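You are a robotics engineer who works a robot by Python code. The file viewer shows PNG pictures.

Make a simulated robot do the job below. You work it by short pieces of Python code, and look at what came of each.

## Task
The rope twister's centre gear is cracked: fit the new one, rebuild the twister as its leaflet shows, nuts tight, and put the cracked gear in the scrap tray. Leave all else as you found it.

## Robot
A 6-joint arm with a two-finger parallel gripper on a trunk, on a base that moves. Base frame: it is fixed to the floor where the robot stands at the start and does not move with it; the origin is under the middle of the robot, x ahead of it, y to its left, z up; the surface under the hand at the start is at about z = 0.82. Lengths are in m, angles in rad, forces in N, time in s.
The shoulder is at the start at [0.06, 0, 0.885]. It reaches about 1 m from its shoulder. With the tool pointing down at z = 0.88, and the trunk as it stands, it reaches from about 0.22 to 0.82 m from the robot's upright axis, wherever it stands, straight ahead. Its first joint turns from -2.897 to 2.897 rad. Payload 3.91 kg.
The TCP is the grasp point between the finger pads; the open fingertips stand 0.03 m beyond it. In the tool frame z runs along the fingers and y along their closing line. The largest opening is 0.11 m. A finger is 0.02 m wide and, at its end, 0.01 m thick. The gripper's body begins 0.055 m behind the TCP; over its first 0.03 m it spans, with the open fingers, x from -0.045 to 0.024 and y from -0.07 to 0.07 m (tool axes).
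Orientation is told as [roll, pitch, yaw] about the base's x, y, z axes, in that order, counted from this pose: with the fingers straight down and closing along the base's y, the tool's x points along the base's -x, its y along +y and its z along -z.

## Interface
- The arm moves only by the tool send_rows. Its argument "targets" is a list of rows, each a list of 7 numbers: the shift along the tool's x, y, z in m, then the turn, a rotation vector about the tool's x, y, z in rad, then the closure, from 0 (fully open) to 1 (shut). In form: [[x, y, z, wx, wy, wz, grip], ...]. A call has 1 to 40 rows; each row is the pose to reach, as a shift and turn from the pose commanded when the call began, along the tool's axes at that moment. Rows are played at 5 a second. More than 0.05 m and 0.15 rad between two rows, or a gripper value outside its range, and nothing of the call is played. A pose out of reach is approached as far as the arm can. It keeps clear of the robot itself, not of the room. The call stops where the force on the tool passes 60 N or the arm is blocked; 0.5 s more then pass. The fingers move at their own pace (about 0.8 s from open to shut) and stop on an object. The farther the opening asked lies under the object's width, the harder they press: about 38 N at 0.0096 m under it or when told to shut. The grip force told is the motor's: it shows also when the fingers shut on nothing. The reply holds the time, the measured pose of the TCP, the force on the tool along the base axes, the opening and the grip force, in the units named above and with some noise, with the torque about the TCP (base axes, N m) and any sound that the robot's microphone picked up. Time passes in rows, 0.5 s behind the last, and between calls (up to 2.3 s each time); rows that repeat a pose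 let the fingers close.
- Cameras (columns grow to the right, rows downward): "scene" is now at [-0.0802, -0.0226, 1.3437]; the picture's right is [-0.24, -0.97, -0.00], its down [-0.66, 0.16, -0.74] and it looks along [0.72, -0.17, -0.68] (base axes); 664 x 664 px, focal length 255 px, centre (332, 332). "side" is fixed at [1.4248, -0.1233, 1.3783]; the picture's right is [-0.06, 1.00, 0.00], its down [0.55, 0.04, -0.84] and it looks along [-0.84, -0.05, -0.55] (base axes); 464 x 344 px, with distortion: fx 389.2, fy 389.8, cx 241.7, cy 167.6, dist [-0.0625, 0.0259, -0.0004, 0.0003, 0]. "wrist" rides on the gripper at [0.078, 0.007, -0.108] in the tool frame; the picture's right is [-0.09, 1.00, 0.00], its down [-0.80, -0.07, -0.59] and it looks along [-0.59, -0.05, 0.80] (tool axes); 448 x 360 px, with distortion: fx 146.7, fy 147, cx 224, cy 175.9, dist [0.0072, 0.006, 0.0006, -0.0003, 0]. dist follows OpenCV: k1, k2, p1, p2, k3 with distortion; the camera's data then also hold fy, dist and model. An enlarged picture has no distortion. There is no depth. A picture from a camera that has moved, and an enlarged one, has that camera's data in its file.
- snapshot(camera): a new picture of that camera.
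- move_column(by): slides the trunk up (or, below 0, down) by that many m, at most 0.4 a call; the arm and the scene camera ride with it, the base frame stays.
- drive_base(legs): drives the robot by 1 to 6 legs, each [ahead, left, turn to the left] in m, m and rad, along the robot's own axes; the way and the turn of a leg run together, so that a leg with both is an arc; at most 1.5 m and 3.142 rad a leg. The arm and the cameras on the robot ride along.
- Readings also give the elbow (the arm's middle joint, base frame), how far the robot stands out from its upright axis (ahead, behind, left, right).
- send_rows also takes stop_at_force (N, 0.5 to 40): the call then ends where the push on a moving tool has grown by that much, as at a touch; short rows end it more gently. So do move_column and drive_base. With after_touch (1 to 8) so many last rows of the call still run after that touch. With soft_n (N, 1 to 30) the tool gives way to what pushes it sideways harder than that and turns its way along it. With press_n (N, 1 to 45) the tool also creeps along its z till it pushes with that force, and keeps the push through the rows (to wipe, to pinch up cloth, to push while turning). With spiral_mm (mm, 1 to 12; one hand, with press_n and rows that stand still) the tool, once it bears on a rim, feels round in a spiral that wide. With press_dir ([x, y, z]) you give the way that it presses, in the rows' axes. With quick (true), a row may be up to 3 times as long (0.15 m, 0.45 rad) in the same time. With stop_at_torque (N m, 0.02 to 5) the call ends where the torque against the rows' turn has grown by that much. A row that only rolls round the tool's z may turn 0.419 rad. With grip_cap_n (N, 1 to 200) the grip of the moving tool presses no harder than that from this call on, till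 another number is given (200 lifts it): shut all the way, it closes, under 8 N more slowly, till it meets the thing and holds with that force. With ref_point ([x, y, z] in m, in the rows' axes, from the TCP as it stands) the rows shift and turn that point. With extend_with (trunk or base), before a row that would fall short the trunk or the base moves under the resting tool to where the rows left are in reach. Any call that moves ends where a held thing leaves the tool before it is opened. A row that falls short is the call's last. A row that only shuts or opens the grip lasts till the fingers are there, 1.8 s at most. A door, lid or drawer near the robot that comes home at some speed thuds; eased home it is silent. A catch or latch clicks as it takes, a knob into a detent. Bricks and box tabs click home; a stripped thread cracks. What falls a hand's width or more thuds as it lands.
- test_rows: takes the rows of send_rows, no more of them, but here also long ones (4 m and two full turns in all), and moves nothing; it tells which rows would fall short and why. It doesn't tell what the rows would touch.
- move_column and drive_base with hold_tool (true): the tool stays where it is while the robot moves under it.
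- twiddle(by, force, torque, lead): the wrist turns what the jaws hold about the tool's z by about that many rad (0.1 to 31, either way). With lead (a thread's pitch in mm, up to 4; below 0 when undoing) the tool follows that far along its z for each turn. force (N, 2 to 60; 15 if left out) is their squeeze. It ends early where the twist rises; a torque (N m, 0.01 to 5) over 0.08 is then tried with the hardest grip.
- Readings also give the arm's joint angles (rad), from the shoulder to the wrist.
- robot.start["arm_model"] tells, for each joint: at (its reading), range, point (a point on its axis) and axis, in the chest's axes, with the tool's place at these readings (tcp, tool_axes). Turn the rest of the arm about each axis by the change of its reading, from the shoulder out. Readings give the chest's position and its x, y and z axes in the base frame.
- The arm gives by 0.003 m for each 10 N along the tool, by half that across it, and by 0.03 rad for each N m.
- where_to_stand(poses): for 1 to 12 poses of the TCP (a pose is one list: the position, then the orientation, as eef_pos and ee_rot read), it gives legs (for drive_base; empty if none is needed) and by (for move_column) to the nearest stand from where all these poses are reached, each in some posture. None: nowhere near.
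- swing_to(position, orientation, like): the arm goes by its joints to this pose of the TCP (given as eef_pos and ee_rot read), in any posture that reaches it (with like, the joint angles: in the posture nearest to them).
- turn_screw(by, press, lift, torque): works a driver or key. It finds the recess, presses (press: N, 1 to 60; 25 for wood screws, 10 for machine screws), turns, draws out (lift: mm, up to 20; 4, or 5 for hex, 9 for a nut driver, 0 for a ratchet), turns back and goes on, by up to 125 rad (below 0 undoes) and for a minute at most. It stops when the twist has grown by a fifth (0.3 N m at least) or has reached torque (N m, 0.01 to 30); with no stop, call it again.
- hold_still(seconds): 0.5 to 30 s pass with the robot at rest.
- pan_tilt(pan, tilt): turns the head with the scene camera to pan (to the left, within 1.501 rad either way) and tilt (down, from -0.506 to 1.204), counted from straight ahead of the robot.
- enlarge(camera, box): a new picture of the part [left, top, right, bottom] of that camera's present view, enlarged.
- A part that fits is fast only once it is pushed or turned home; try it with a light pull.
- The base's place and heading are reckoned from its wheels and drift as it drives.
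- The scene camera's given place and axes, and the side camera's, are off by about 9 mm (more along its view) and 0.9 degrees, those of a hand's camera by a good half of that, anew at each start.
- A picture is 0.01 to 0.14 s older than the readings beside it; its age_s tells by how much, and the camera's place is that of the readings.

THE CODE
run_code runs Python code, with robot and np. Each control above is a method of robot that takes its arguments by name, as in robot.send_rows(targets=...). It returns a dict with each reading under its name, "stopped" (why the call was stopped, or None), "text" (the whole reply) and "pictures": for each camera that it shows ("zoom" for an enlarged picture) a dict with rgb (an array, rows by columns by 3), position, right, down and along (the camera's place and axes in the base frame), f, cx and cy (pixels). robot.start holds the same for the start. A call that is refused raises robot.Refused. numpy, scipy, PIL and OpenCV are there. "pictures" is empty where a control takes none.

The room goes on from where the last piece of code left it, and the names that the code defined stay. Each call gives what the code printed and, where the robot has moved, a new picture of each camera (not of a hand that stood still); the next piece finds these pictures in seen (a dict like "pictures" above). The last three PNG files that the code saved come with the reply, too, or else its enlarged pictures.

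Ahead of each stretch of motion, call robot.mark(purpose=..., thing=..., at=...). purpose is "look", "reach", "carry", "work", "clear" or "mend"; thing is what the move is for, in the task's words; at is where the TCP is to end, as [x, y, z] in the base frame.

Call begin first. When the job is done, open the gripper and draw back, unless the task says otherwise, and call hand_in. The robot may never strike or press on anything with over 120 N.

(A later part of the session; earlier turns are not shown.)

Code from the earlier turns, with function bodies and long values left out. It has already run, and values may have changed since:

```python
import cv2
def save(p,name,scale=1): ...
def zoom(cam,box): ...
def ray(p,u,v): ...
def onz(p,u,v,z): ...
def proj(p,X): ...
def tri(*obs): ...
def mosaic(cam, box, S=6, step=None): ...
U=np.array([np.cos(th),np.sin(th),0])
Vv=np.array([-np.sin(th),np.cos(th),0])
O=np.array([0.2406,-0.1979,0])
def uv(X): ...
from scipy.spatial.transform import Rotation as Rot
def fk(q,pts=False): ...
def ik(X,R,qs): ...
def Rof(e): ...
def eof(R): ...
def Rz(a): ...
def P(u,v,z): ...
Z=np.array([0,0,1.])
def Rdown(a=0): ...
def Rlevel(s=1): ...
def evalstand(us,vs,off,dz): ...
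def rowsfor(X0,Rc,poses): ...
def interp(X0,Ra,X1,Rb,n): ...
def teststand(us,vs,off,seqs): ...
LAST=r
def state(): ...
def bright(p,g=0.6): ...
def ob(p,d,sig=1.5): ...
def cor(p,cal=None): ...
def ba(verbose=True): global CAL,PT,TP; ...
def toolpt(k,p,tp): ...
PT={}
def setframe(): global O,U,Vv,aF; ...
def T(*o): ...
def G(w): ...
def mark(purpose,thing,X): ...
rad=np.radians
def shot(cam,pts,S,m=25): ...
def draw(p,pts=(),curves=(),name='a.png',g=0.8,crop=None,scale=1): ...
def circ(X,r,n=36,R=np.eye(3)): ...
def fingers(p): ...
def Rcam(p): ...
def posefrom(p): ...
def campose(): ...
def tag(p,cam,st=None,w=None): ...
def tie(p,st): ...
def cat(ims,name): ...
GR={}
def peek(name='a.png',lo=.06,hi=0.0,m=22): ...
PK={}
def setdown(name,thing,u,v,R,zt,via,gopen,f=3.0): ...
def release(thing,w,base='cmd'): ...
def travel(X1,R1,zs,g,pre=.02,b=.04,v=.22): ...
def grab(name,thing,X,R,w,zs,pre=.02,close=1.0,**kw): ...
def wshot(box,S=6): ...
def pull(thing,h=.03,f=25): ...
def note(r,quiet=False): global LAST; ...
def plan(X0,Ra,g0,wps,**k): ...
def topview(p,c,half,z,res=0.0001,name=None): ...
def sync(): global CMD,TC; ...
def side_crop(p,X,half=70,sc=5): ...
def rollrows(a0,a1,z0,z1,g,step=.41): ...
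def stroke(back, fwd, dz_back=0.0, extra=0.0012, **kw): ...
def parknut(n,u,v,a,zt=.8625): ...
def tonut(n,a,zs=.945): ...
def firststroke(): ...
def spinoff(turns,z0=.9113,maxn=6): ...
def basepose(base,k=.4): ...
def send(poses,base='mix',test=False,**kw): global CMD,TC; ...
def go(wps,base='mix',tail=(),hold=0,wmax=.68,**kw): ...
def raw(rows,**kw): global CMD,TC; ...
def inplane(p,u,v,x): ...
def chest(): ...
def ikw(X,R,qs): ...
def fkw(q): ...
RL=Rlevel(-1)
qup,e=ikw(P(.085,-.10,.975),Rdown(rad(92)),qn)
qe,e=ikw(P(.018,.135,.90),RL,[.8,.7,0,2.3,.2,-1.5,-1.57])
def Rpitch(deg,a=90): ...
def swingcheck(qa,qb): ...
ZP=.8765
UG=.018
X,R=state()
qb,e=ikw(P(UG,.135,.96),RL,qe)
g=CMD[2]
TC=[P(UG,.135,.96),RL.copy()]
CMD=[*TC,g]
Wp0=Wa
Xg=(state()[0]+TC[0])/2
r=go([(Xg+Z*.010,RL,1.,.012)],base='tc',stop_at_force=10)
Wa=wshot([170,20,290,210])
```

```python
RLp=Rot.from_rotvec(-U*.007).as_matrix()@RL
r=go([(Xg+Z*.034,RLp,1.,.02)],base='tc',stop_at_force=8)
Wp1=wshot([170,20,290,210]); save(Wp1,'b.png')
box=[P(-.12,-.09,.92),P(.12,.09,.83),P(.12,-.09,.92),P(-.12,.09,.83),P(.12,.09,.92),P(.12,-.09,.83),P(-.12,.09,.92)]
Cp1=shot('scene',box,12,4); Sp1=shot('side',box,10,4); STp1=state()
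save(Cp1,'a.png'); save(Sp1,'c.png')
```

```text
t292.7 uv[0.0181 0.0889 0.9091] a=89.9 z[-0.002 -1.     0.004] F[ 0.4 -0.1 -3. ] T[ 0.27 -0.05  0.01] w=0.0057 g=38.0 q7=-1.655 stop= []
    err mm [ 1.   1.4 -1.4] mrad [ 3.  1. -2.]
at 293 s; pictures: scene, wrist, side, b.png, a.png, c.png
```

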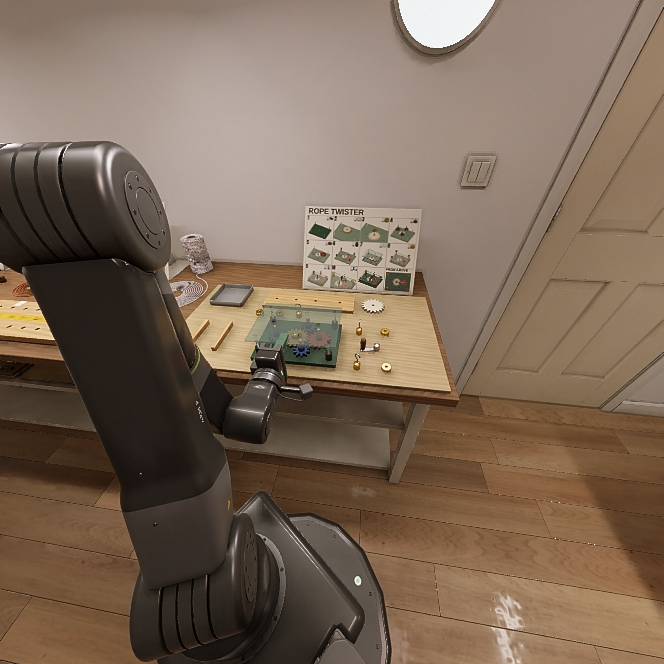

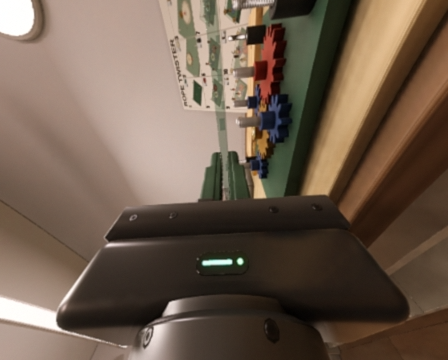

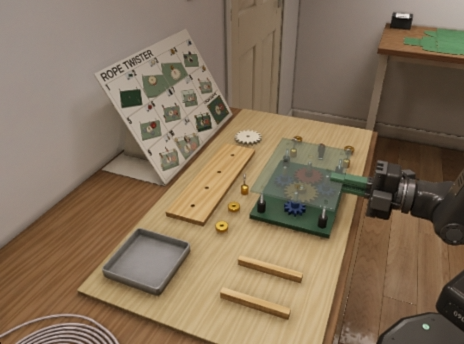

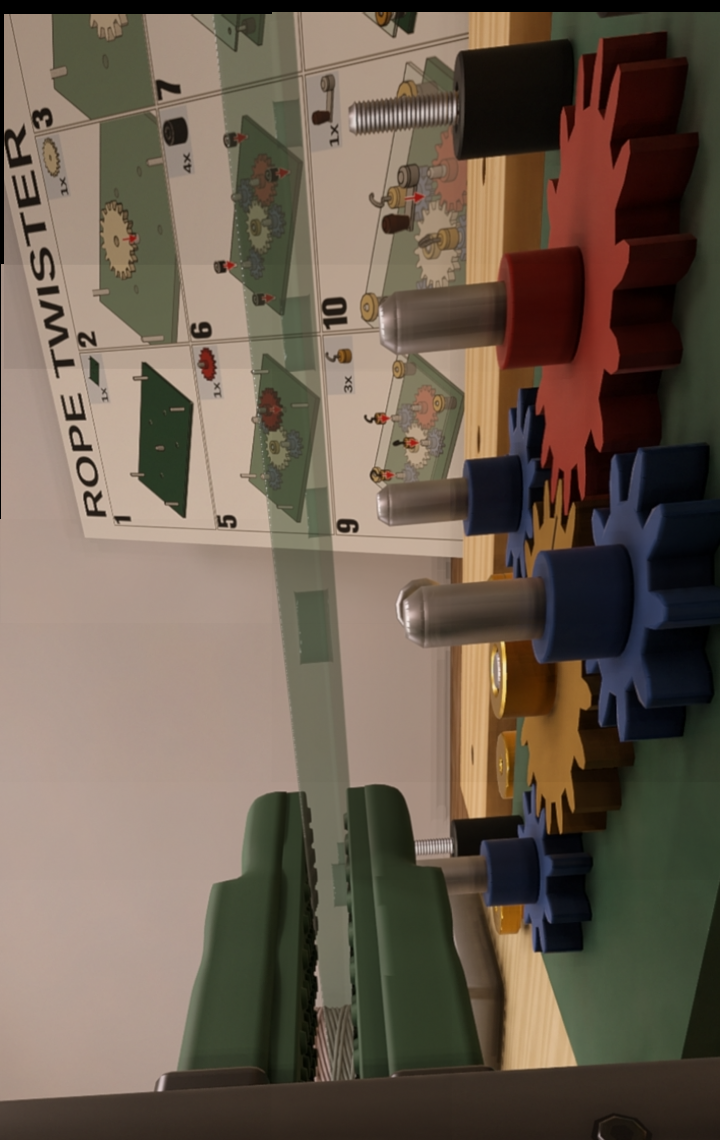

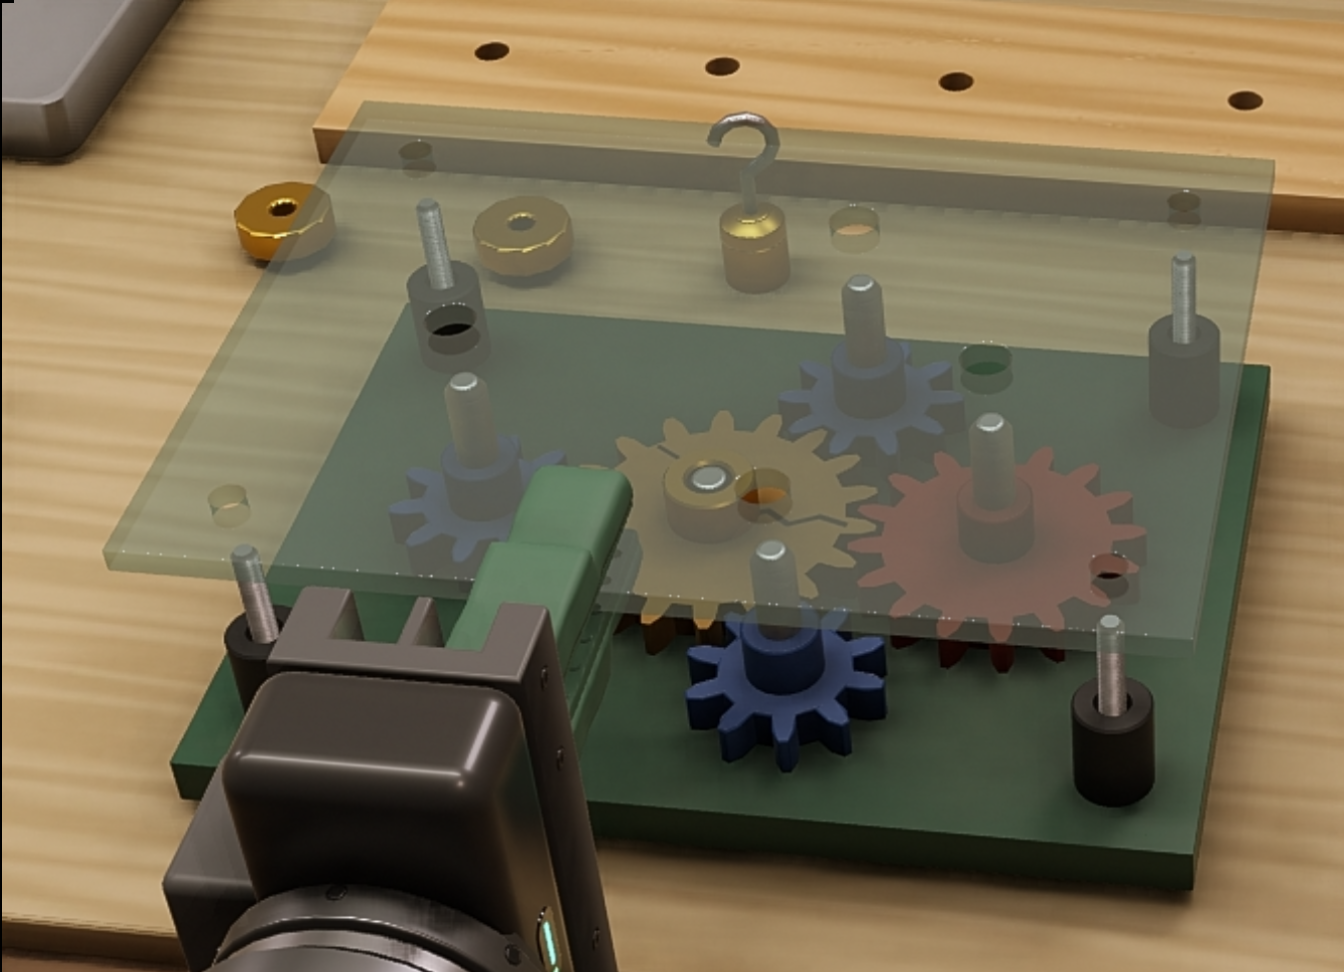

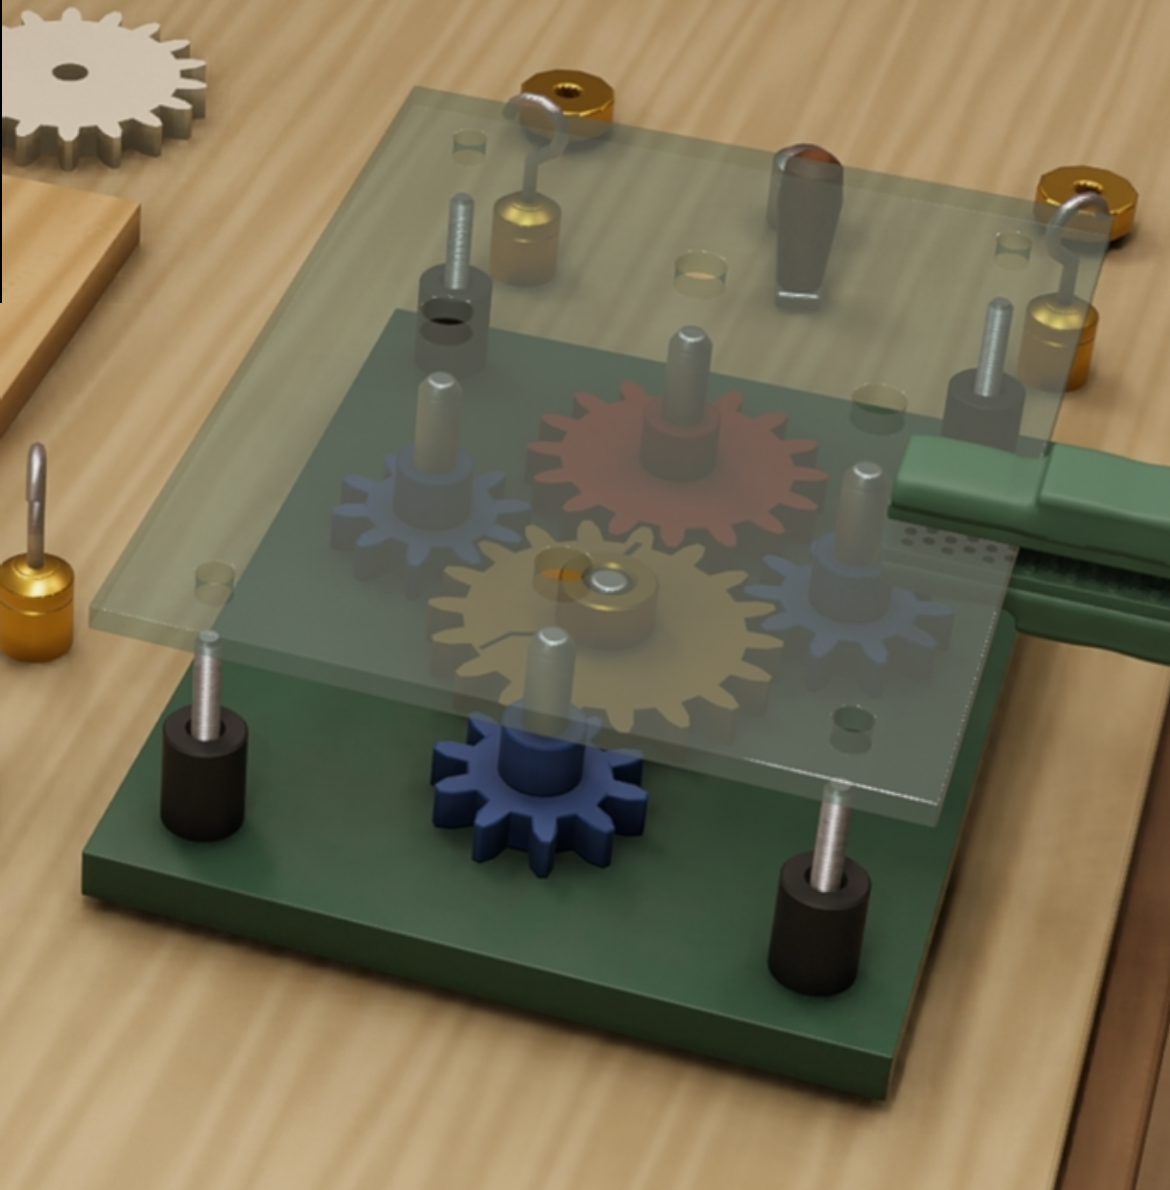

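```python
XR=P(.290,.1265,.8495)
mark('carry','clear plate',XR)
go([(P(.02,.092,.925),RLp,1.,.06,.012),(P(.290,.1265,.925),RLp,1.,.15,.04),(XR+Z*.009,RLp,1.,.08)])
Sq=shot('side',[P(.15,-.06,.85),P(.40,.15,.83),P(.40,-.06,.83),P(.15,.15,.87)],6,6); Wa=wshot([170,20,290,210]); cat([Sq,Wa],'a.png')
```

```text
t296.5 uv[0.2915 0.1267 0.8589] a=90.2 z[ 0.003 -1.     0.005] F[ 0.2  0.6 -2.5] T[ 0.23 -0.1   0.03] w=0.0057 g=37.6 q7=-1.993 stop= []
    err mm [1.5 0.2 0.4] mrad [ 2. -1.  3.]
at 297 s; pictures: scene, wrist, side, a.png
```

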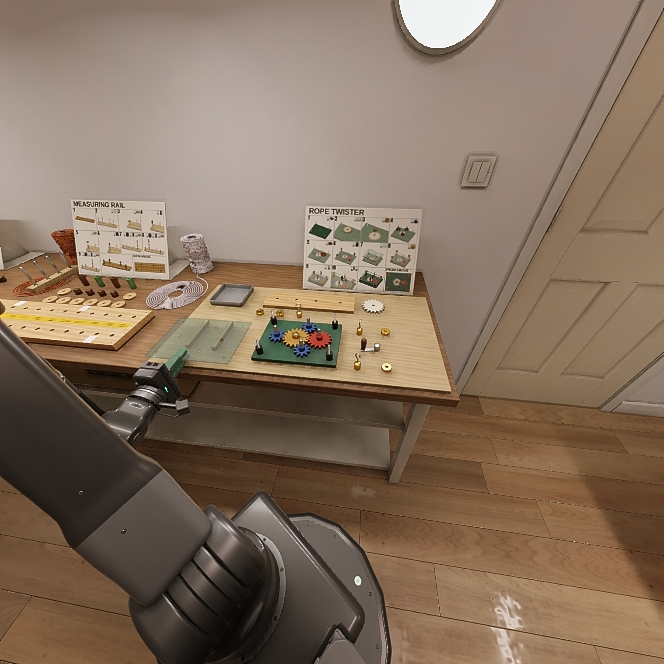

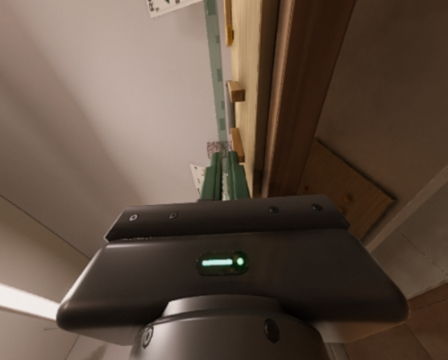

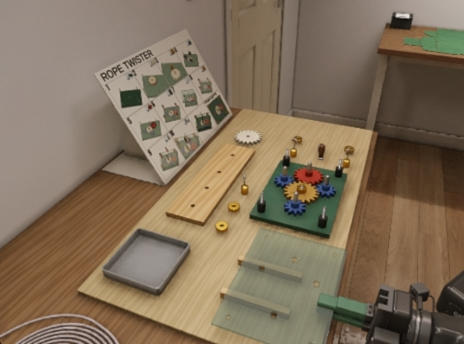

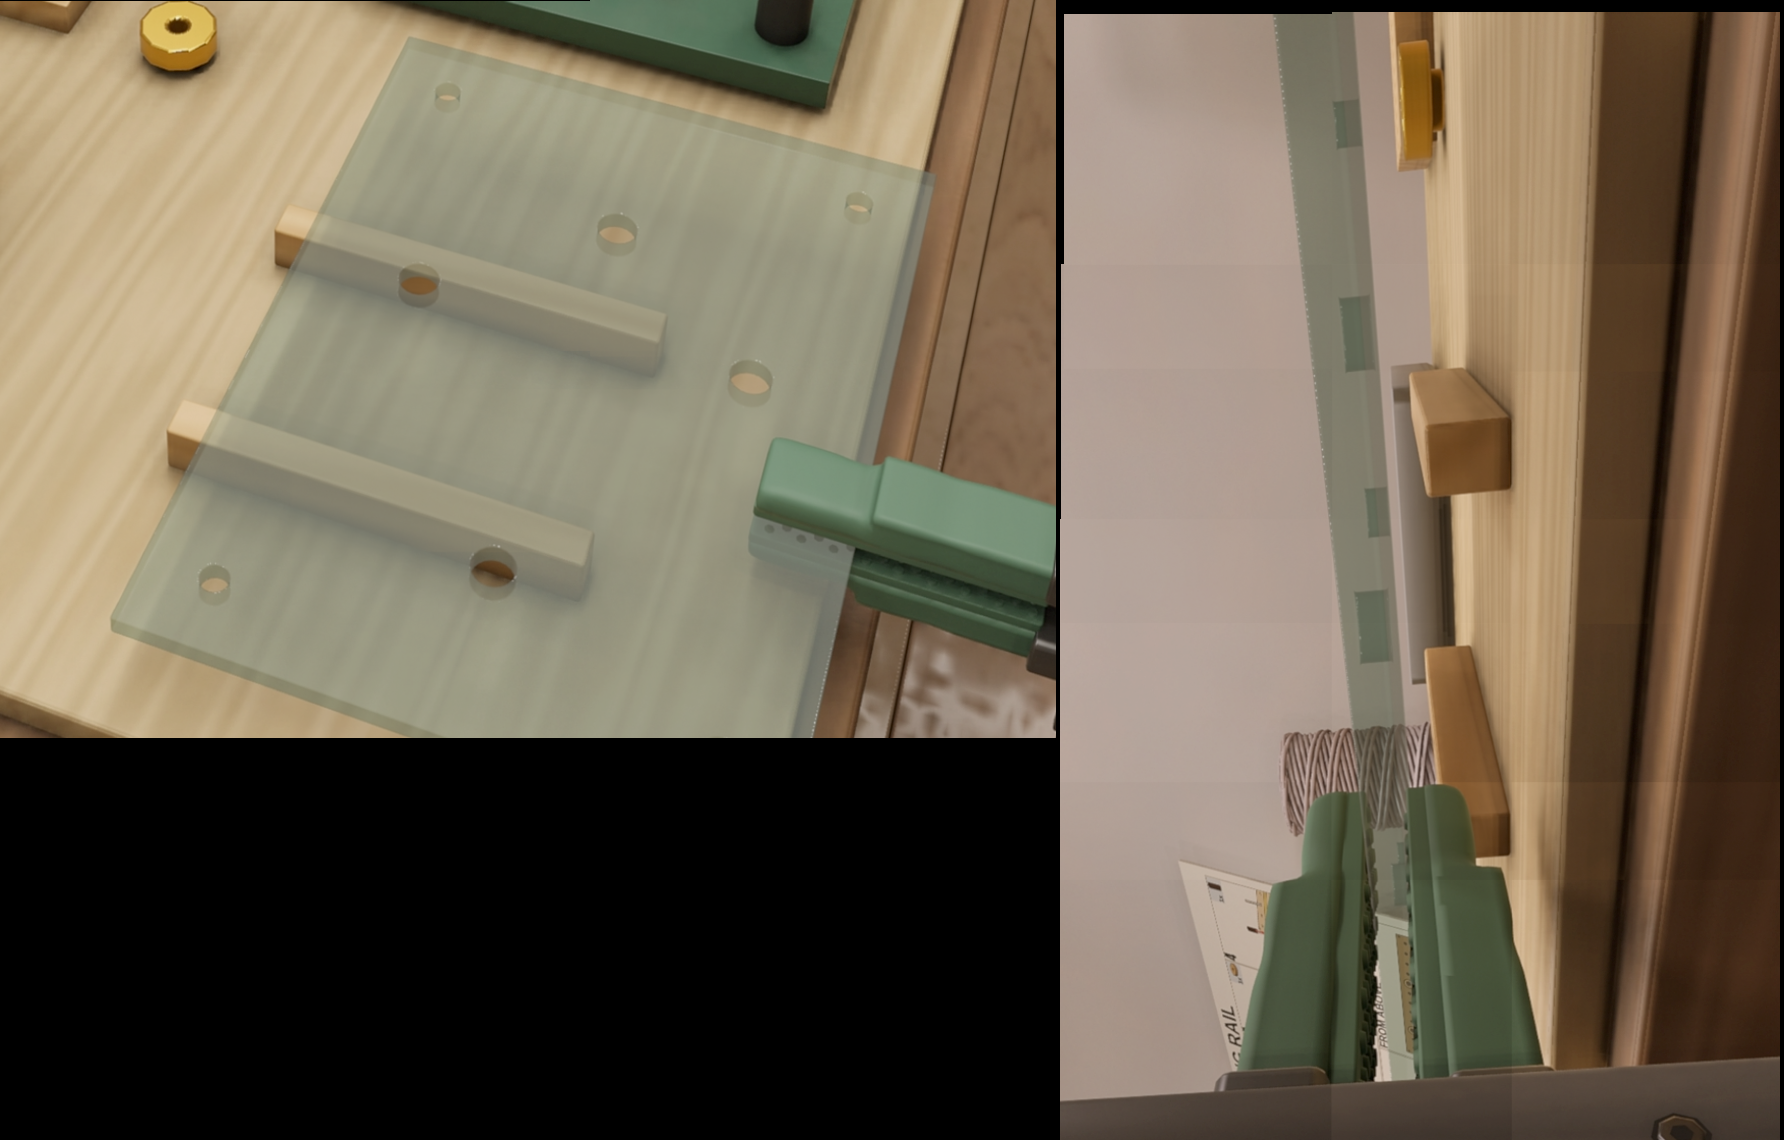

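```python
gbox=[P(-.10,-.08,.9),P(.10,.08,.85),P(.10,-.08,.9),P(-.10,.08,.85),P(.10,-.08,.85)]
Cg0=shot('scene',gbox,16,2); Sg0=shot('side',gbox,12,2)
Cn0=shot('scene',[P(-.25,-.25,.845),P(-.17,-.17,.835),P(-.25,-.17,.835),P(-.17,-.25,.845)],24,3); Sn0=shot('side',[P(-.25,-.25,.845),P(-.17,-.17,.835),P(-.25,-.17,.835),P(-.17,-.25,.845)],20,3)
r=go([(XR-Z*.003,RL,1.,.008)],stop_at_force=2.8)
Wa=wshot([170,20,290,210]); save(Wa,'a.png')
```

```text
t298.6 uv[0.2898 0.1261 0.8508] a=90.2 z[ 0.003 -1.     0.009] F[ 0.1 -0.5 -1.7] T[ 0.16 -0.03  0.02] w=0.0057 g=38.0 q7=-1.967 stop=stopped in row 8: the force on the tool changed by as much as was asked; the commanded pos []
    err mm [-0.4 -0.5  0. ] mrad [-9. -2.  3.]
at 299 s; pictures: scene, wrist, side, a.png
```

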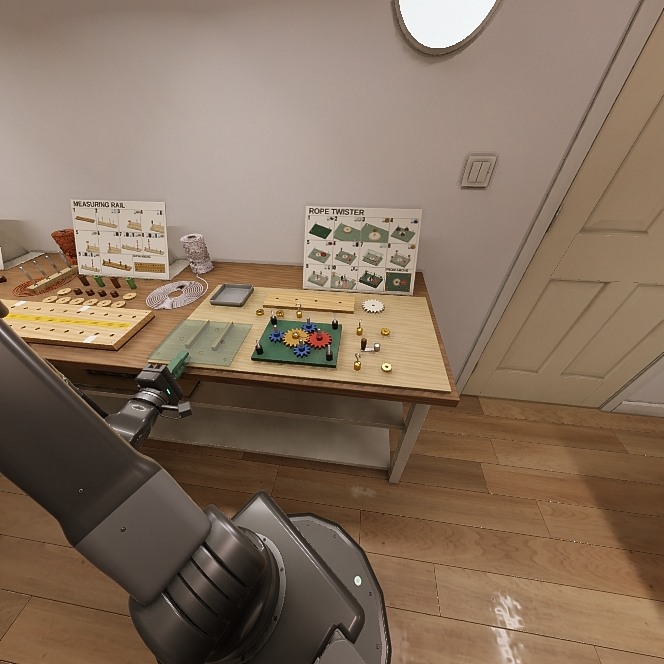

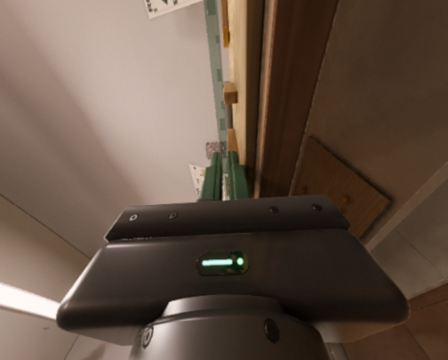

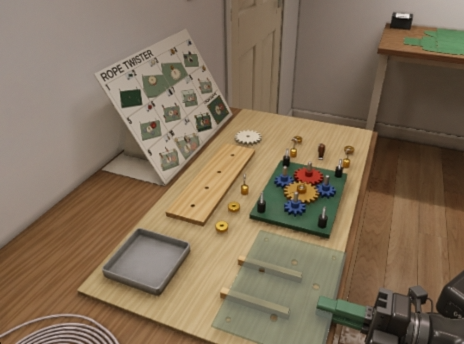

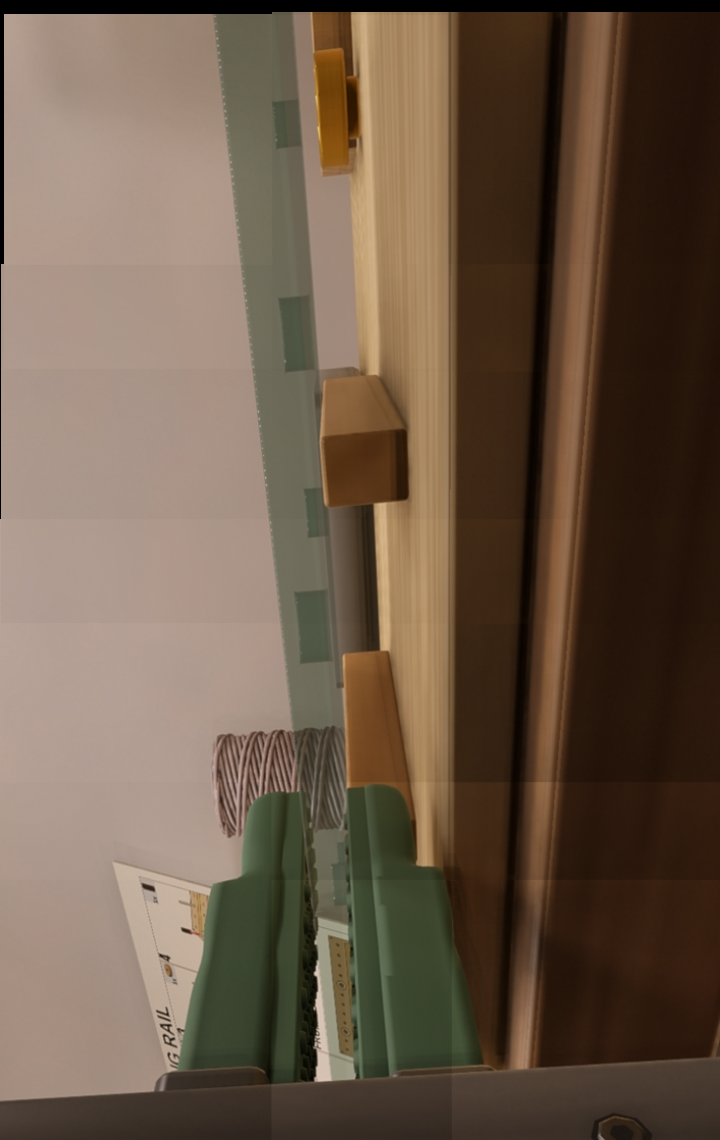

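```python
PK['plate']=state()
mark('clear','clear plate',P(.29,.17,.851))
send([(TC[0],TC[1],G(.0108))],'tc')
Wa=wshot([200,100,260,210]); 
if abs(LAST['force'][2])<3:
    X=TC[0]; r=go([(X+Vv*.042,TC[1],CMD[2],.025)],base='tc',stop_at_force=4)
Sq=shot('side',[P(.15,-.06,.85),P(.40,.15,.83),P(.40,-.06,.83),P(.15,.15,.87)],6,6); cat([Sq,Wa],'a.png')
save(Cg0,'b.png'); cat([Cn0,Sn0],'c.png')
```

```text
t299.5 uv[0.2896 0.1255 0.8513] a=90.1 z[ 0.001 -1.     0.   ] F[-0.4  1.1 -0.4] T[-0.01  0.02  0.02] w=0.011 g=0.0 q7=-1.976 stop= ['mean force: [0.49, 0.17, -0.22]']
    err mm [-0.6 -1.1  0.5] mrad [-0.  3.  1.]
t301.8 uv[0.288  0.168  0.8515] a=90.2 z[ 0.003 -1.     0.   ] F[0.  0.  0.4] T[0.01 0.03 0.  ] w=0.011 g=0.1 q7=-1.957 stop= []
    err mm [-2.2 -0.6  0.7] mrad [-0.  3.  3.]
at 302 s; pictures: scene, wrist, side, a.png, b.png, c.png
```

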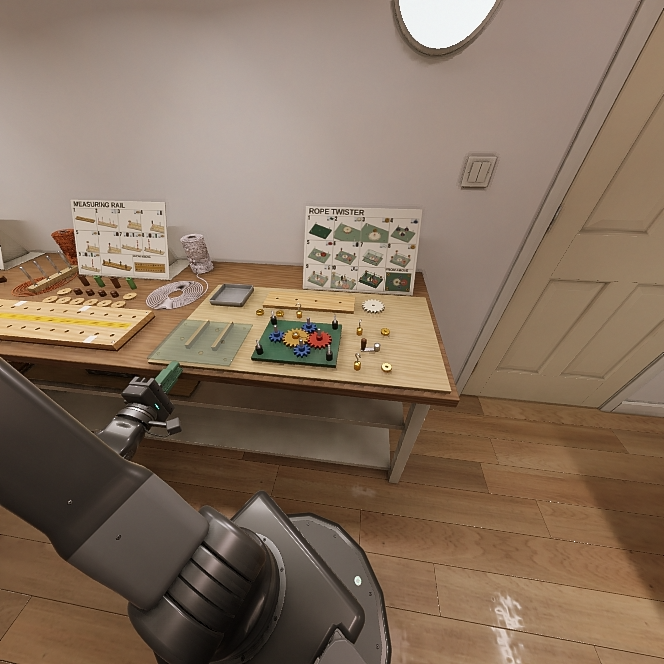

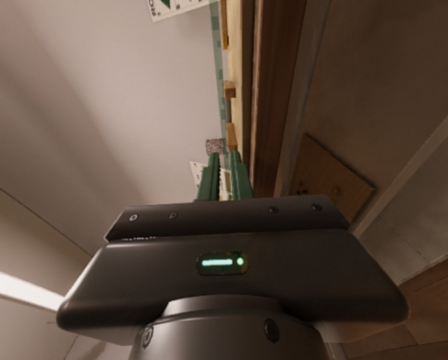

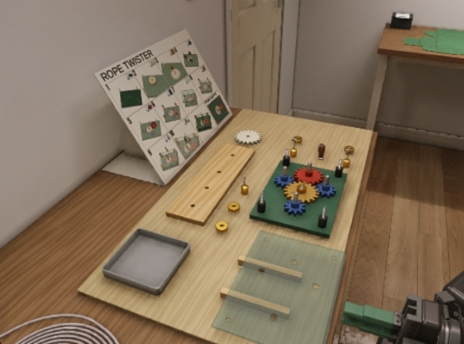

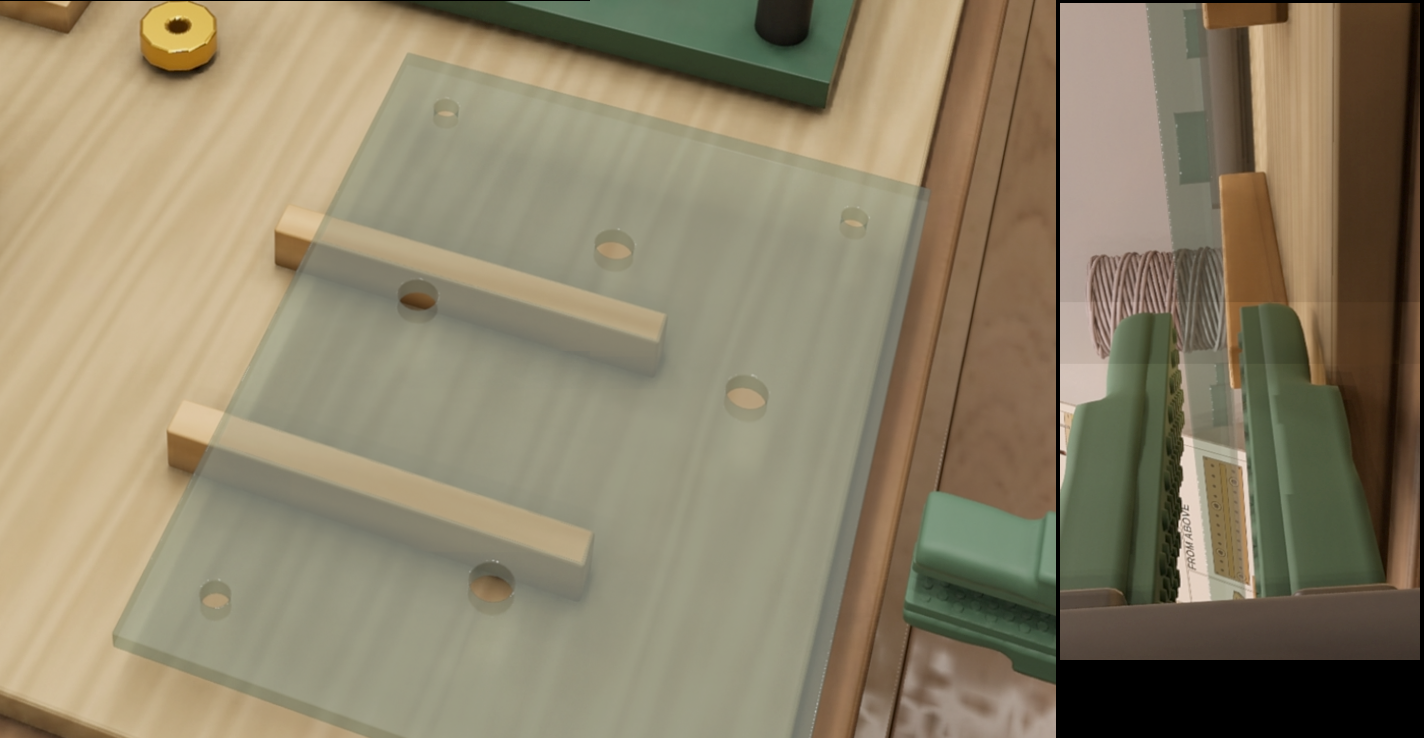

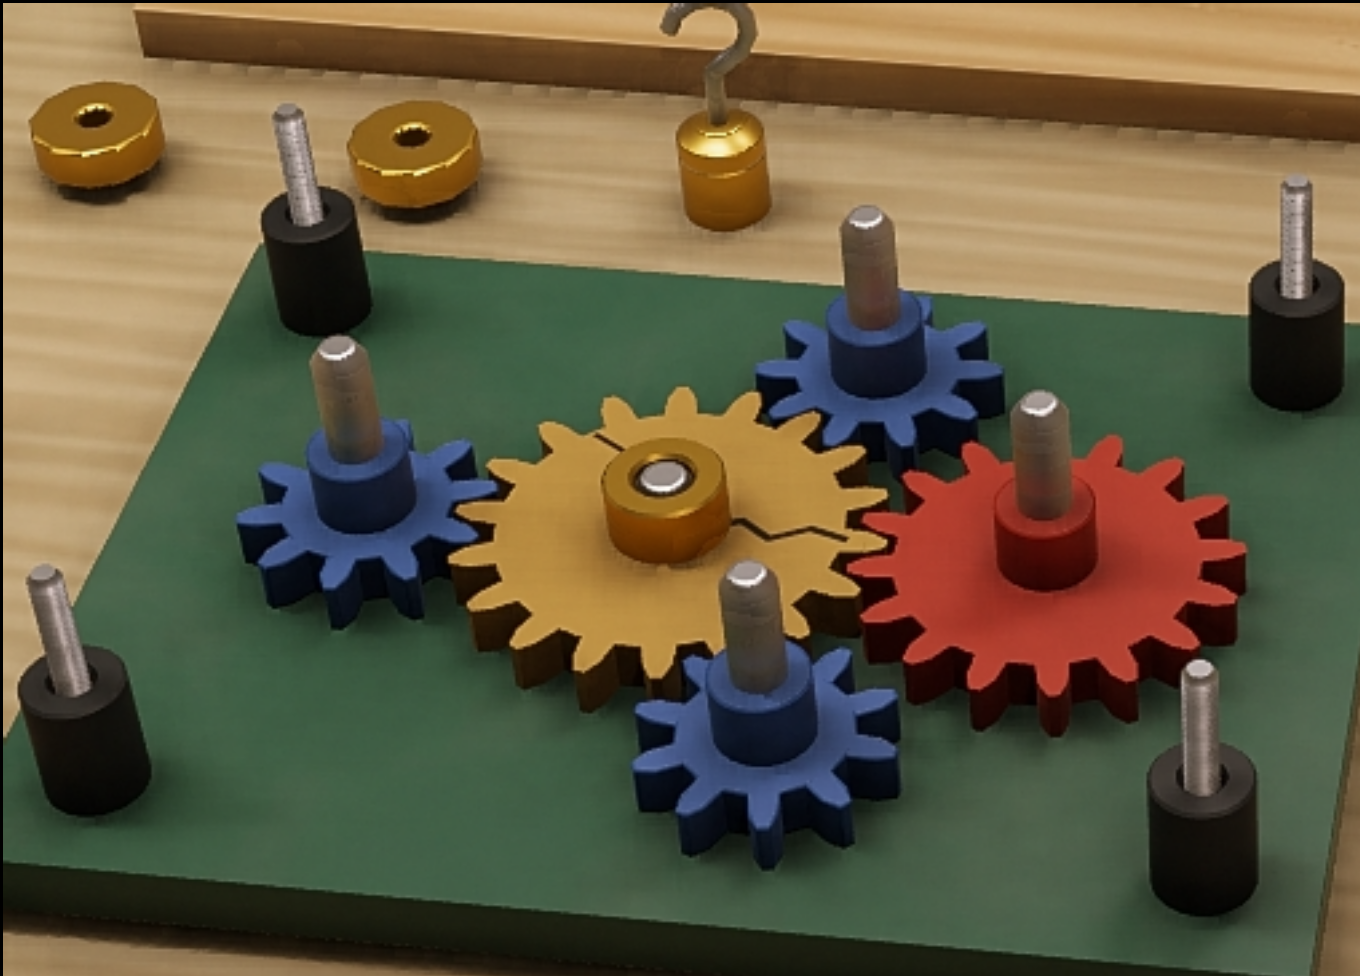

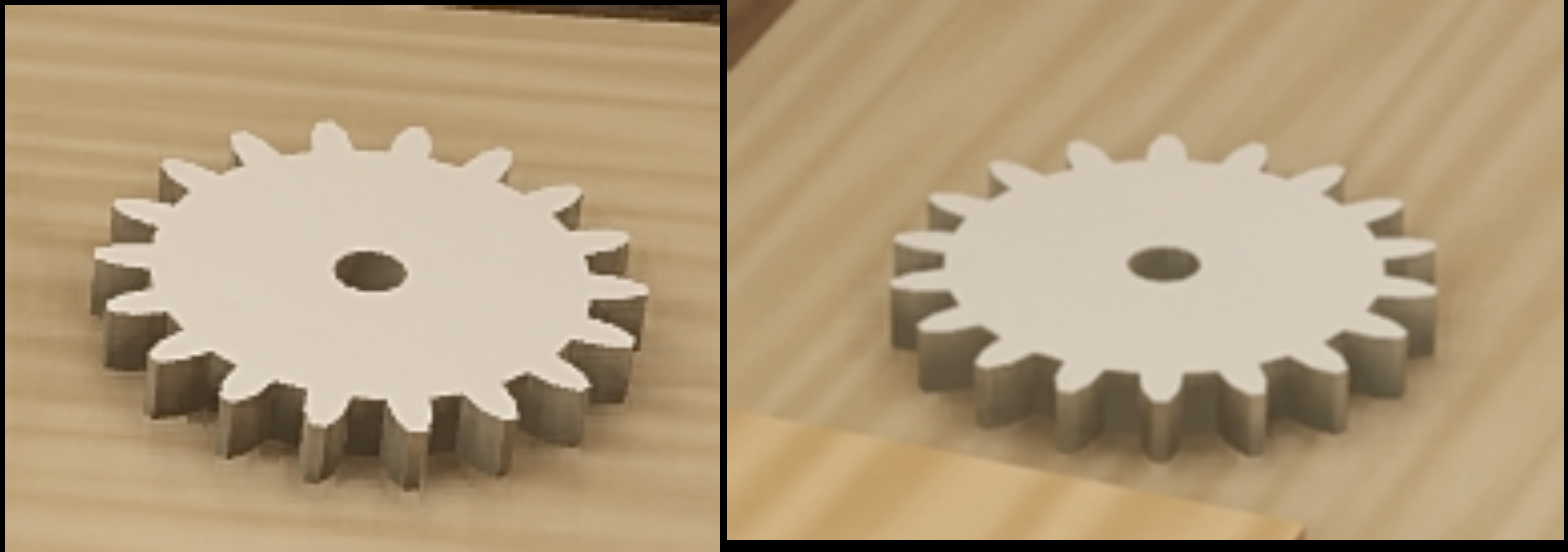

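```python
def best_z(pa,pb,c,half,zs,maskf):
    out=[]
    for z in zs:
        a=maskf(topview(pa,c,half,z,.0002)); b=maskf(topview(pb,c,half,z,.0002)); out.append((a&b).sum()/(a|b).sum())
    return np.round(out,3)
zs=np.arange(.856,.863,.0005)
def yel(im):
    h=cv2.cvtColor(im,cv2.COLOR_RGB2HSV); return (h[...,0]>12)&(h[...,0]<28)&(h[...,2]>140)&(h[...,1]>110)
def wht(im):
    h=cv2.cvtColor(im,cv2.COLOR_RGB2HSV); return (h[...,1]<60)&(h[...,2]>170)
print(zs,best_z(Cg0,Sg0,(.01,0),.045,zs,yel))
zs2=np.arange(.840,.848,.0005); print(zs2,best_z(Cn0,Sn0,(-.209,-.209),.045,zs2,wht))
cat([topview(Cg0,(0,0),.1,.859,.0002),topview(Sg0,(0,0),.1,.859,.0002)],'a.png')
cat([topview(Cn0,(-.209,-.209),.045,.8435,.00015),topview(Sn0,(-.209,-.209),.045,.8435,.00015)],'b.png')
```

```text
[0.856  0.8565 0.857  0.8575 0.858  0.8585 0.859  0.8595 0.86   0.8605
 0.861  0.8615 0.862  0.8625 0.863 ] [0.437 0.463 0.499 0.541 0.591 0.647 0.704 0.674 0.625 0.582 0.544 0.51
 0.485 0.47  0.462]
[0.84   0.8405 0.841  0.8415 0.842  0.8425 0.843  0.8435 0.844  0.8445
 0.845  0.8455 0.846  0.8465 0.847  0.8475 0.848 ] [0.71  0.746 0.791 0.841 0.898 0.96  0.961 0.899 0.841 0.789 0.744 0.707
 0.679 0.66  0.647 0.637 0.627]
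at 302 s; pictures: b.png
```

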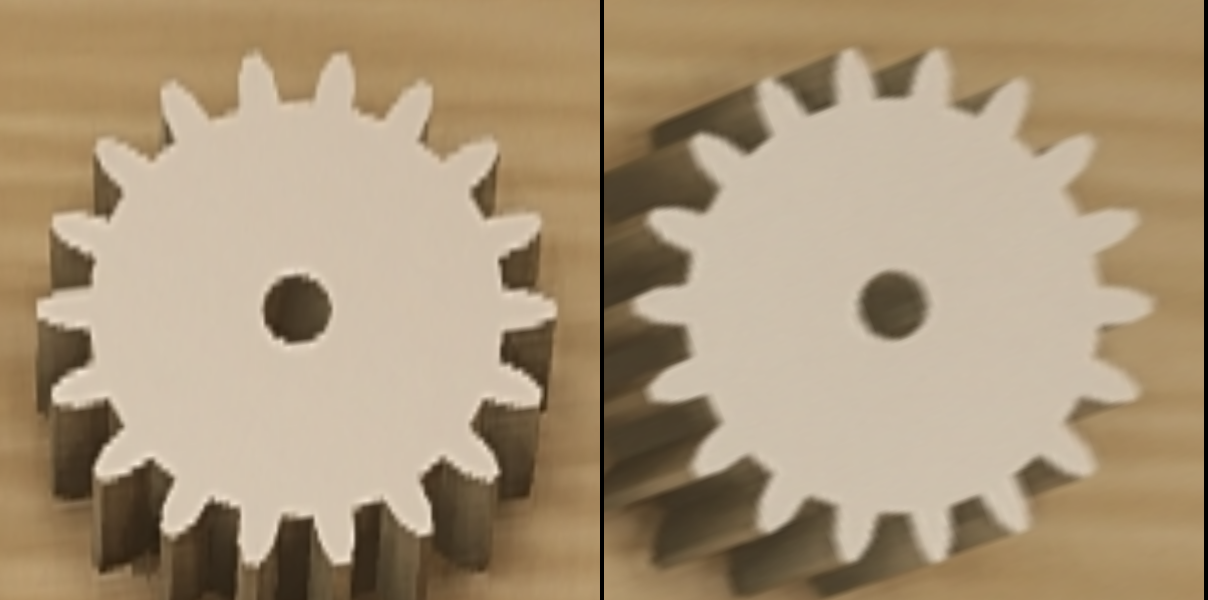

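```python
A=topview(Cg0,(0,0),.09,.8591,.0002);B=topview(Sg0,(0,0),.09,.8591,.0002); cat([A,B],'t1.png')
def polar(p,c,z,r0,r1,n=720,m=10):
    an=np.arange(n)*2*np.pi/n; rr=np.linspace(r0,r1,m)
    uu=c[0]+rr[:,None]*np.cos(an); vv=c[1]+rr[:,None]*np.sin(an)
    X=O+uu[...,None]*U+vv[...,None]*Vv+Z*z
    px=proj(cor(p),X.reshape(-1,3)).reshape(m,n,2).astype(np.float32)
    return cv2.remap(p['rgb'],px[...,0],px[...,1],cv2.INTER_LINEAR),an
def phase(p,c,z,N,maskf,r0=.033,r1=.0375):
    im,an=polar(p,c,z,r0,r1); s=maskf(im).mean(0); f=(s*np.exp(1j*N*an)).sum()/len(an)
    return round(float(np.degrees(np.angle(f))/N),2),round(abs(f),3)
for p in(Cn0,Sn0): print('new',phase(p,(-.2085,-.208),.8428,18,wht))
for p in(Cg0,Sg0): print('old',[phase(p,(.0101,0),.8591,N,yel) for N in(17,18,19,20)])
```

```text
new (-0.01, np.float64(0.281))
new (-0.02, np.float64(0.279))
old [(5.39, np.float64(0.039)), (0.14, np.float64(0.271)), (2.55, np.float64(0.03)), (2.87, np.float64(0.02))]
old [(9.1, np.float64(0.027)), (0.04, np.float64(0.269)), (5.81, np.float64(0.021)), (-8.06, np.float64(0.024))]
at 302 s; pictures: t1.png
```

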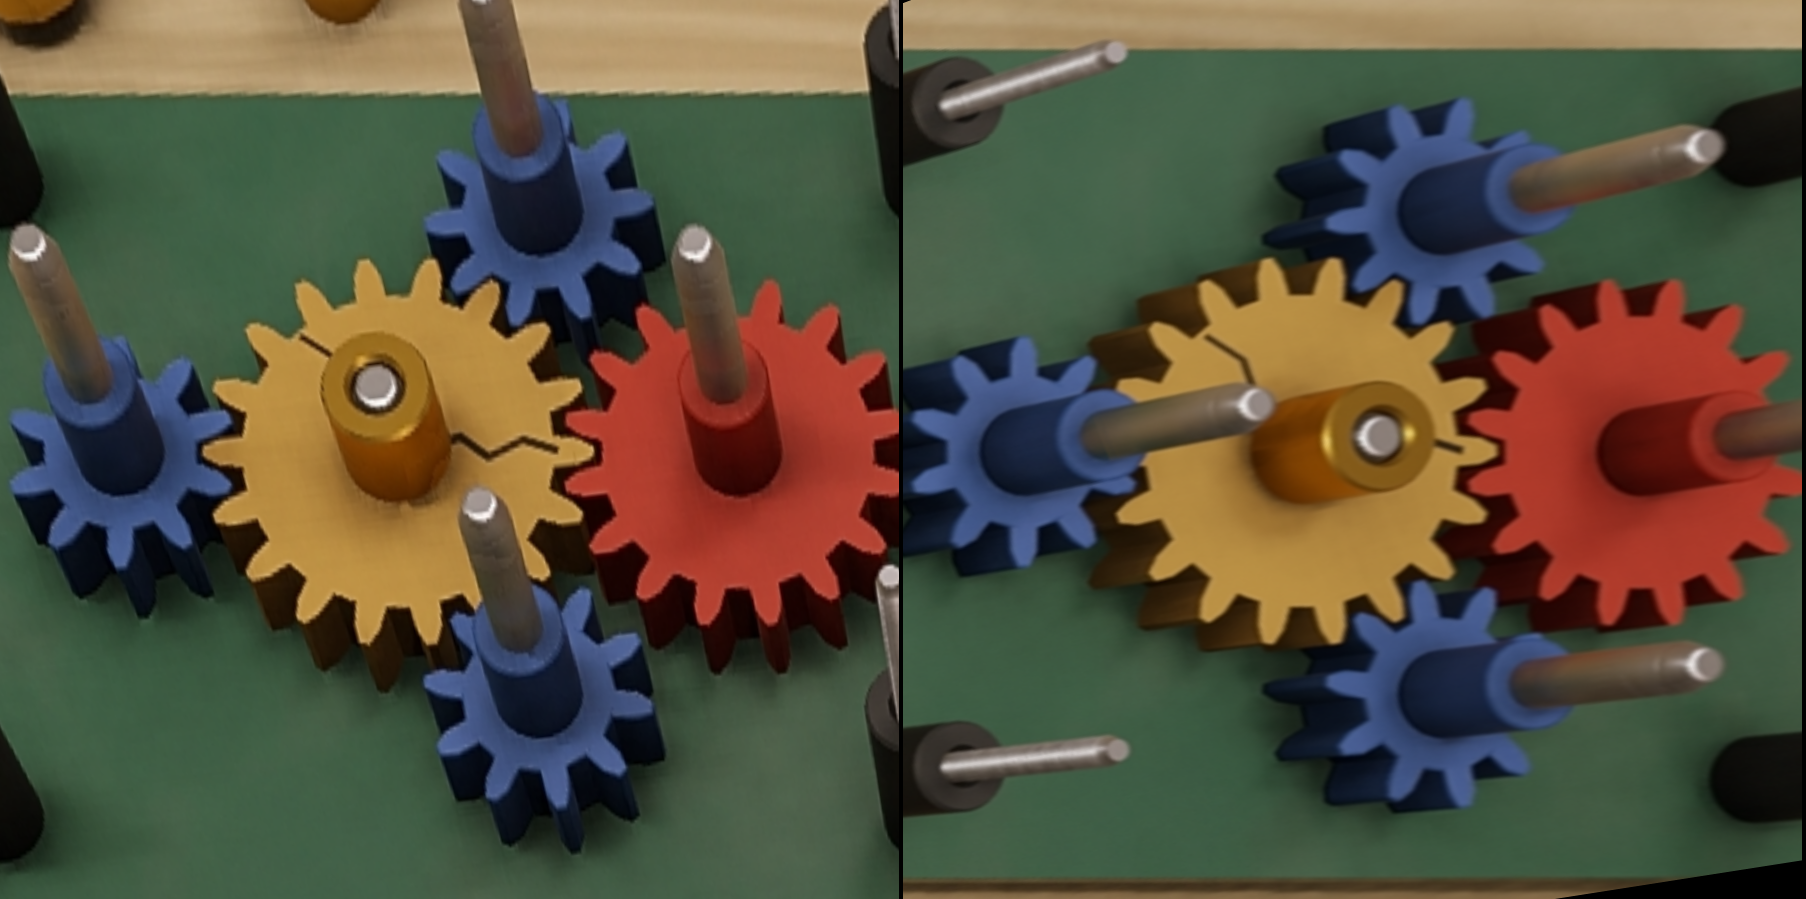

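```python
qn=np.array(LAST['joint angles'])
for A,B,pb in[((.24,.168,.98),(.03,.02,1.0),15),((.2,.16,1.0),(.02,.01,1.0),0),((.25,.168,.96),(.05,.03,1.02),25)]:
    qa,e=ikw(P(*A),RL,qn); qb,e2=ikw(P(*B),Rpitch(pb),qup); print(qa,qb,round(e,4),round(e2,4)); print(swingcheck(qa,qb).T.round(3))
print(T((Cg0,663,476),(Sg0,*proj(cor(Sg0),PT['post']))))
draw(Cg0,curves=[circ(P(.0101,0,z),.011,48) for z in(.8591,.870)],name='t2.png',crop=(550,380,800,620),scale=3)
```

```text
[-0.1562  0.3044  0.      2.0282  1.2571 -1.258  -2.3284] [ 0.7764  0.3035  0.      1.452  -0.0552  1.1295 -1.3545] 0.0 0.0
[[0.24  0.273 0.298 0.312 0.313 0.3   0.272 0.228 0.172 0.104 0.03 ]
 [0.168 0.133 0.102 0.076 0.053 0.034 0.018 0.007 0.002 0.006 0.02 ]
 [0.98  0.981 0.984 0.986 0.986 0.984 0.981 0.978 0.978 0.985 1.   ]]
[-0.0645  0.1849  0.      2.0831  1.2102 -1.1721 -2.3693] [ 0.8218  0.4385  0.      1.2443  0.0013  1.4585 -1.4175] 0.0 0.0
[[ 0.2    0.244  0.277  0.298  0.303  0.292  0.264  0.219  0.16   0.092
   0.02 ]
 [ 0.16   0.124  0.092  0.065  0.041  0.021  0.005 -0.006 -0.01  -0.005
   0.01 ]
 [ 1.     0.999  0.999  0.997  0.992  0.985  0.978  0.972  0.972  0.981
   1.   ]]
[-0.1735  0.3828  0.      2.0225  1.2496 -1.2921 -2.2602] [ 0.7046  0.2047  0.      1.5603 -0.1371  0.9583 -1.2447] 0.0 0.0
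[[0.25  0.28  0.302 0.315 0.316 0.305 0.279 0.239 0.186 0.122 0.05 ]
 [0.168 0.135 0.107 0.084 0.064 0.047 0.033 0.023 0.017 0.019 0.03 ]
 [0.96  0.964 0.97  0.976 0.982 0.985 0.987 0.989 0.993 1.003 1.02 ]]
(array([0.0103, 0.0002, 0.8707]), [0.0001, 0.0001])
at 302 s; pictures: t2.png
```

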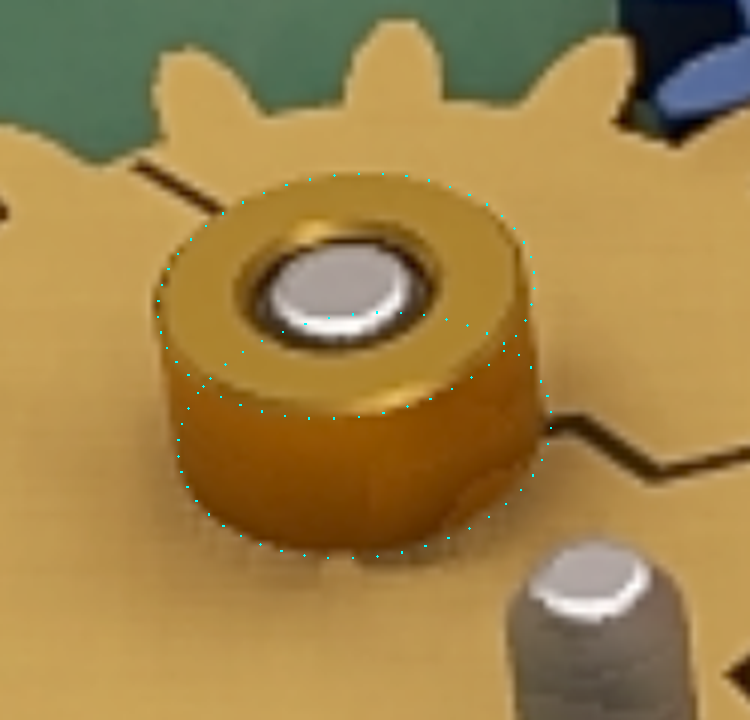

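```python
RD=Rdown(rad(90)); XC=P(.0102,0,.8915)
def swing(X,R,qs):
    global TC,CMD
    q,e=ikw(X,R,qs); g=CMD[2]
    print('dip',swingcheck(np.array(LAST['joint angles']),q)[:,2].min(),e)
    r=note(robot.swing_to(position=[float(x) for x in X],orientation=[float(x) for x in eof(R)],like=[float(x) for x in q]))
    TC=[X.copy(),R.copy()]; CMD=[*TC,g]; print(r['joint angles']); return r
mark('reach','collar',XC)
go([(P(.283,.172,.90),RL,CMD[2],.15,.02),(P(.25,.168,.97),RL,G(.036),.2)])
swing(P(.0102,.002,.985),RD,qup)
go([(XC+Z*.016,RD,CMD[2],.13)])
Wc0=wshot([130,20,330,210]); save(Wc0,'a.png')
r=go([(XC,RD,CMD[2],.04)],tail=[1.0],hold=1); GR['collar']=(state(),list(TC))
Wc1=wshot([190,130,260,205]); Ca,Sa=peek('b.png',lo=.04)
```

```text
t303.4 uv[0.2505 0.1668 0.9695] a=89.9 z[-0.001 -1.     0.001] F[ 0.6 -0.1  0.2] T[-0.05 -0.01 -0.04] w=0.0359 g=0.1 q7=-2.299 stop= []
    err mm [ 0.5 -1.2 -0.5] mrad [-1.  5. -1.]
dip 0.9461 1.7049650435302637e-12
t308.2 uv[0.0104 0.0021 0.9851] a=90.0 z[ 0.002  0.002 -1.   ] F[-0.2  0.2  0.6] T[ 0.01 -0.02 -0.01] w=0.0359 g=0.0 q7=-1.438 stop= []
[0.84, 0.463, 0.0, 1.253, 0.002, 1.426, -1.438]
t309.8 uv[ 0.0122 -0.0004  0.9084] a=90.0 z[ 0.004  0.004 -1.   ] F[-0.5 -0.1  0.9] T[ 0.01 -0.05 -0.01] w=0.0359 g=0.0 q7=-1.44 stop= []
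    err mm [ 2.  -0.4  0.9] mrad [ 4. -4. -0.]
t311.6 uv[0.0104 0.0002 0.8922] a=90.0 z[-0.002 -0.002 -1.   ] F[ 0.7 -0.4 -0.2] T[-0.03  0.01 -0.02] w=0.0209 g=38.2 q7=-1.438 stop= ['mean force: [0.19, -0.73, 0.23]']
    err mm [0.2 0.2 0.7] mrad [-2.  2. -0.]
at 312 s; pictures: scene, wrist, side, a.png, b.png
```

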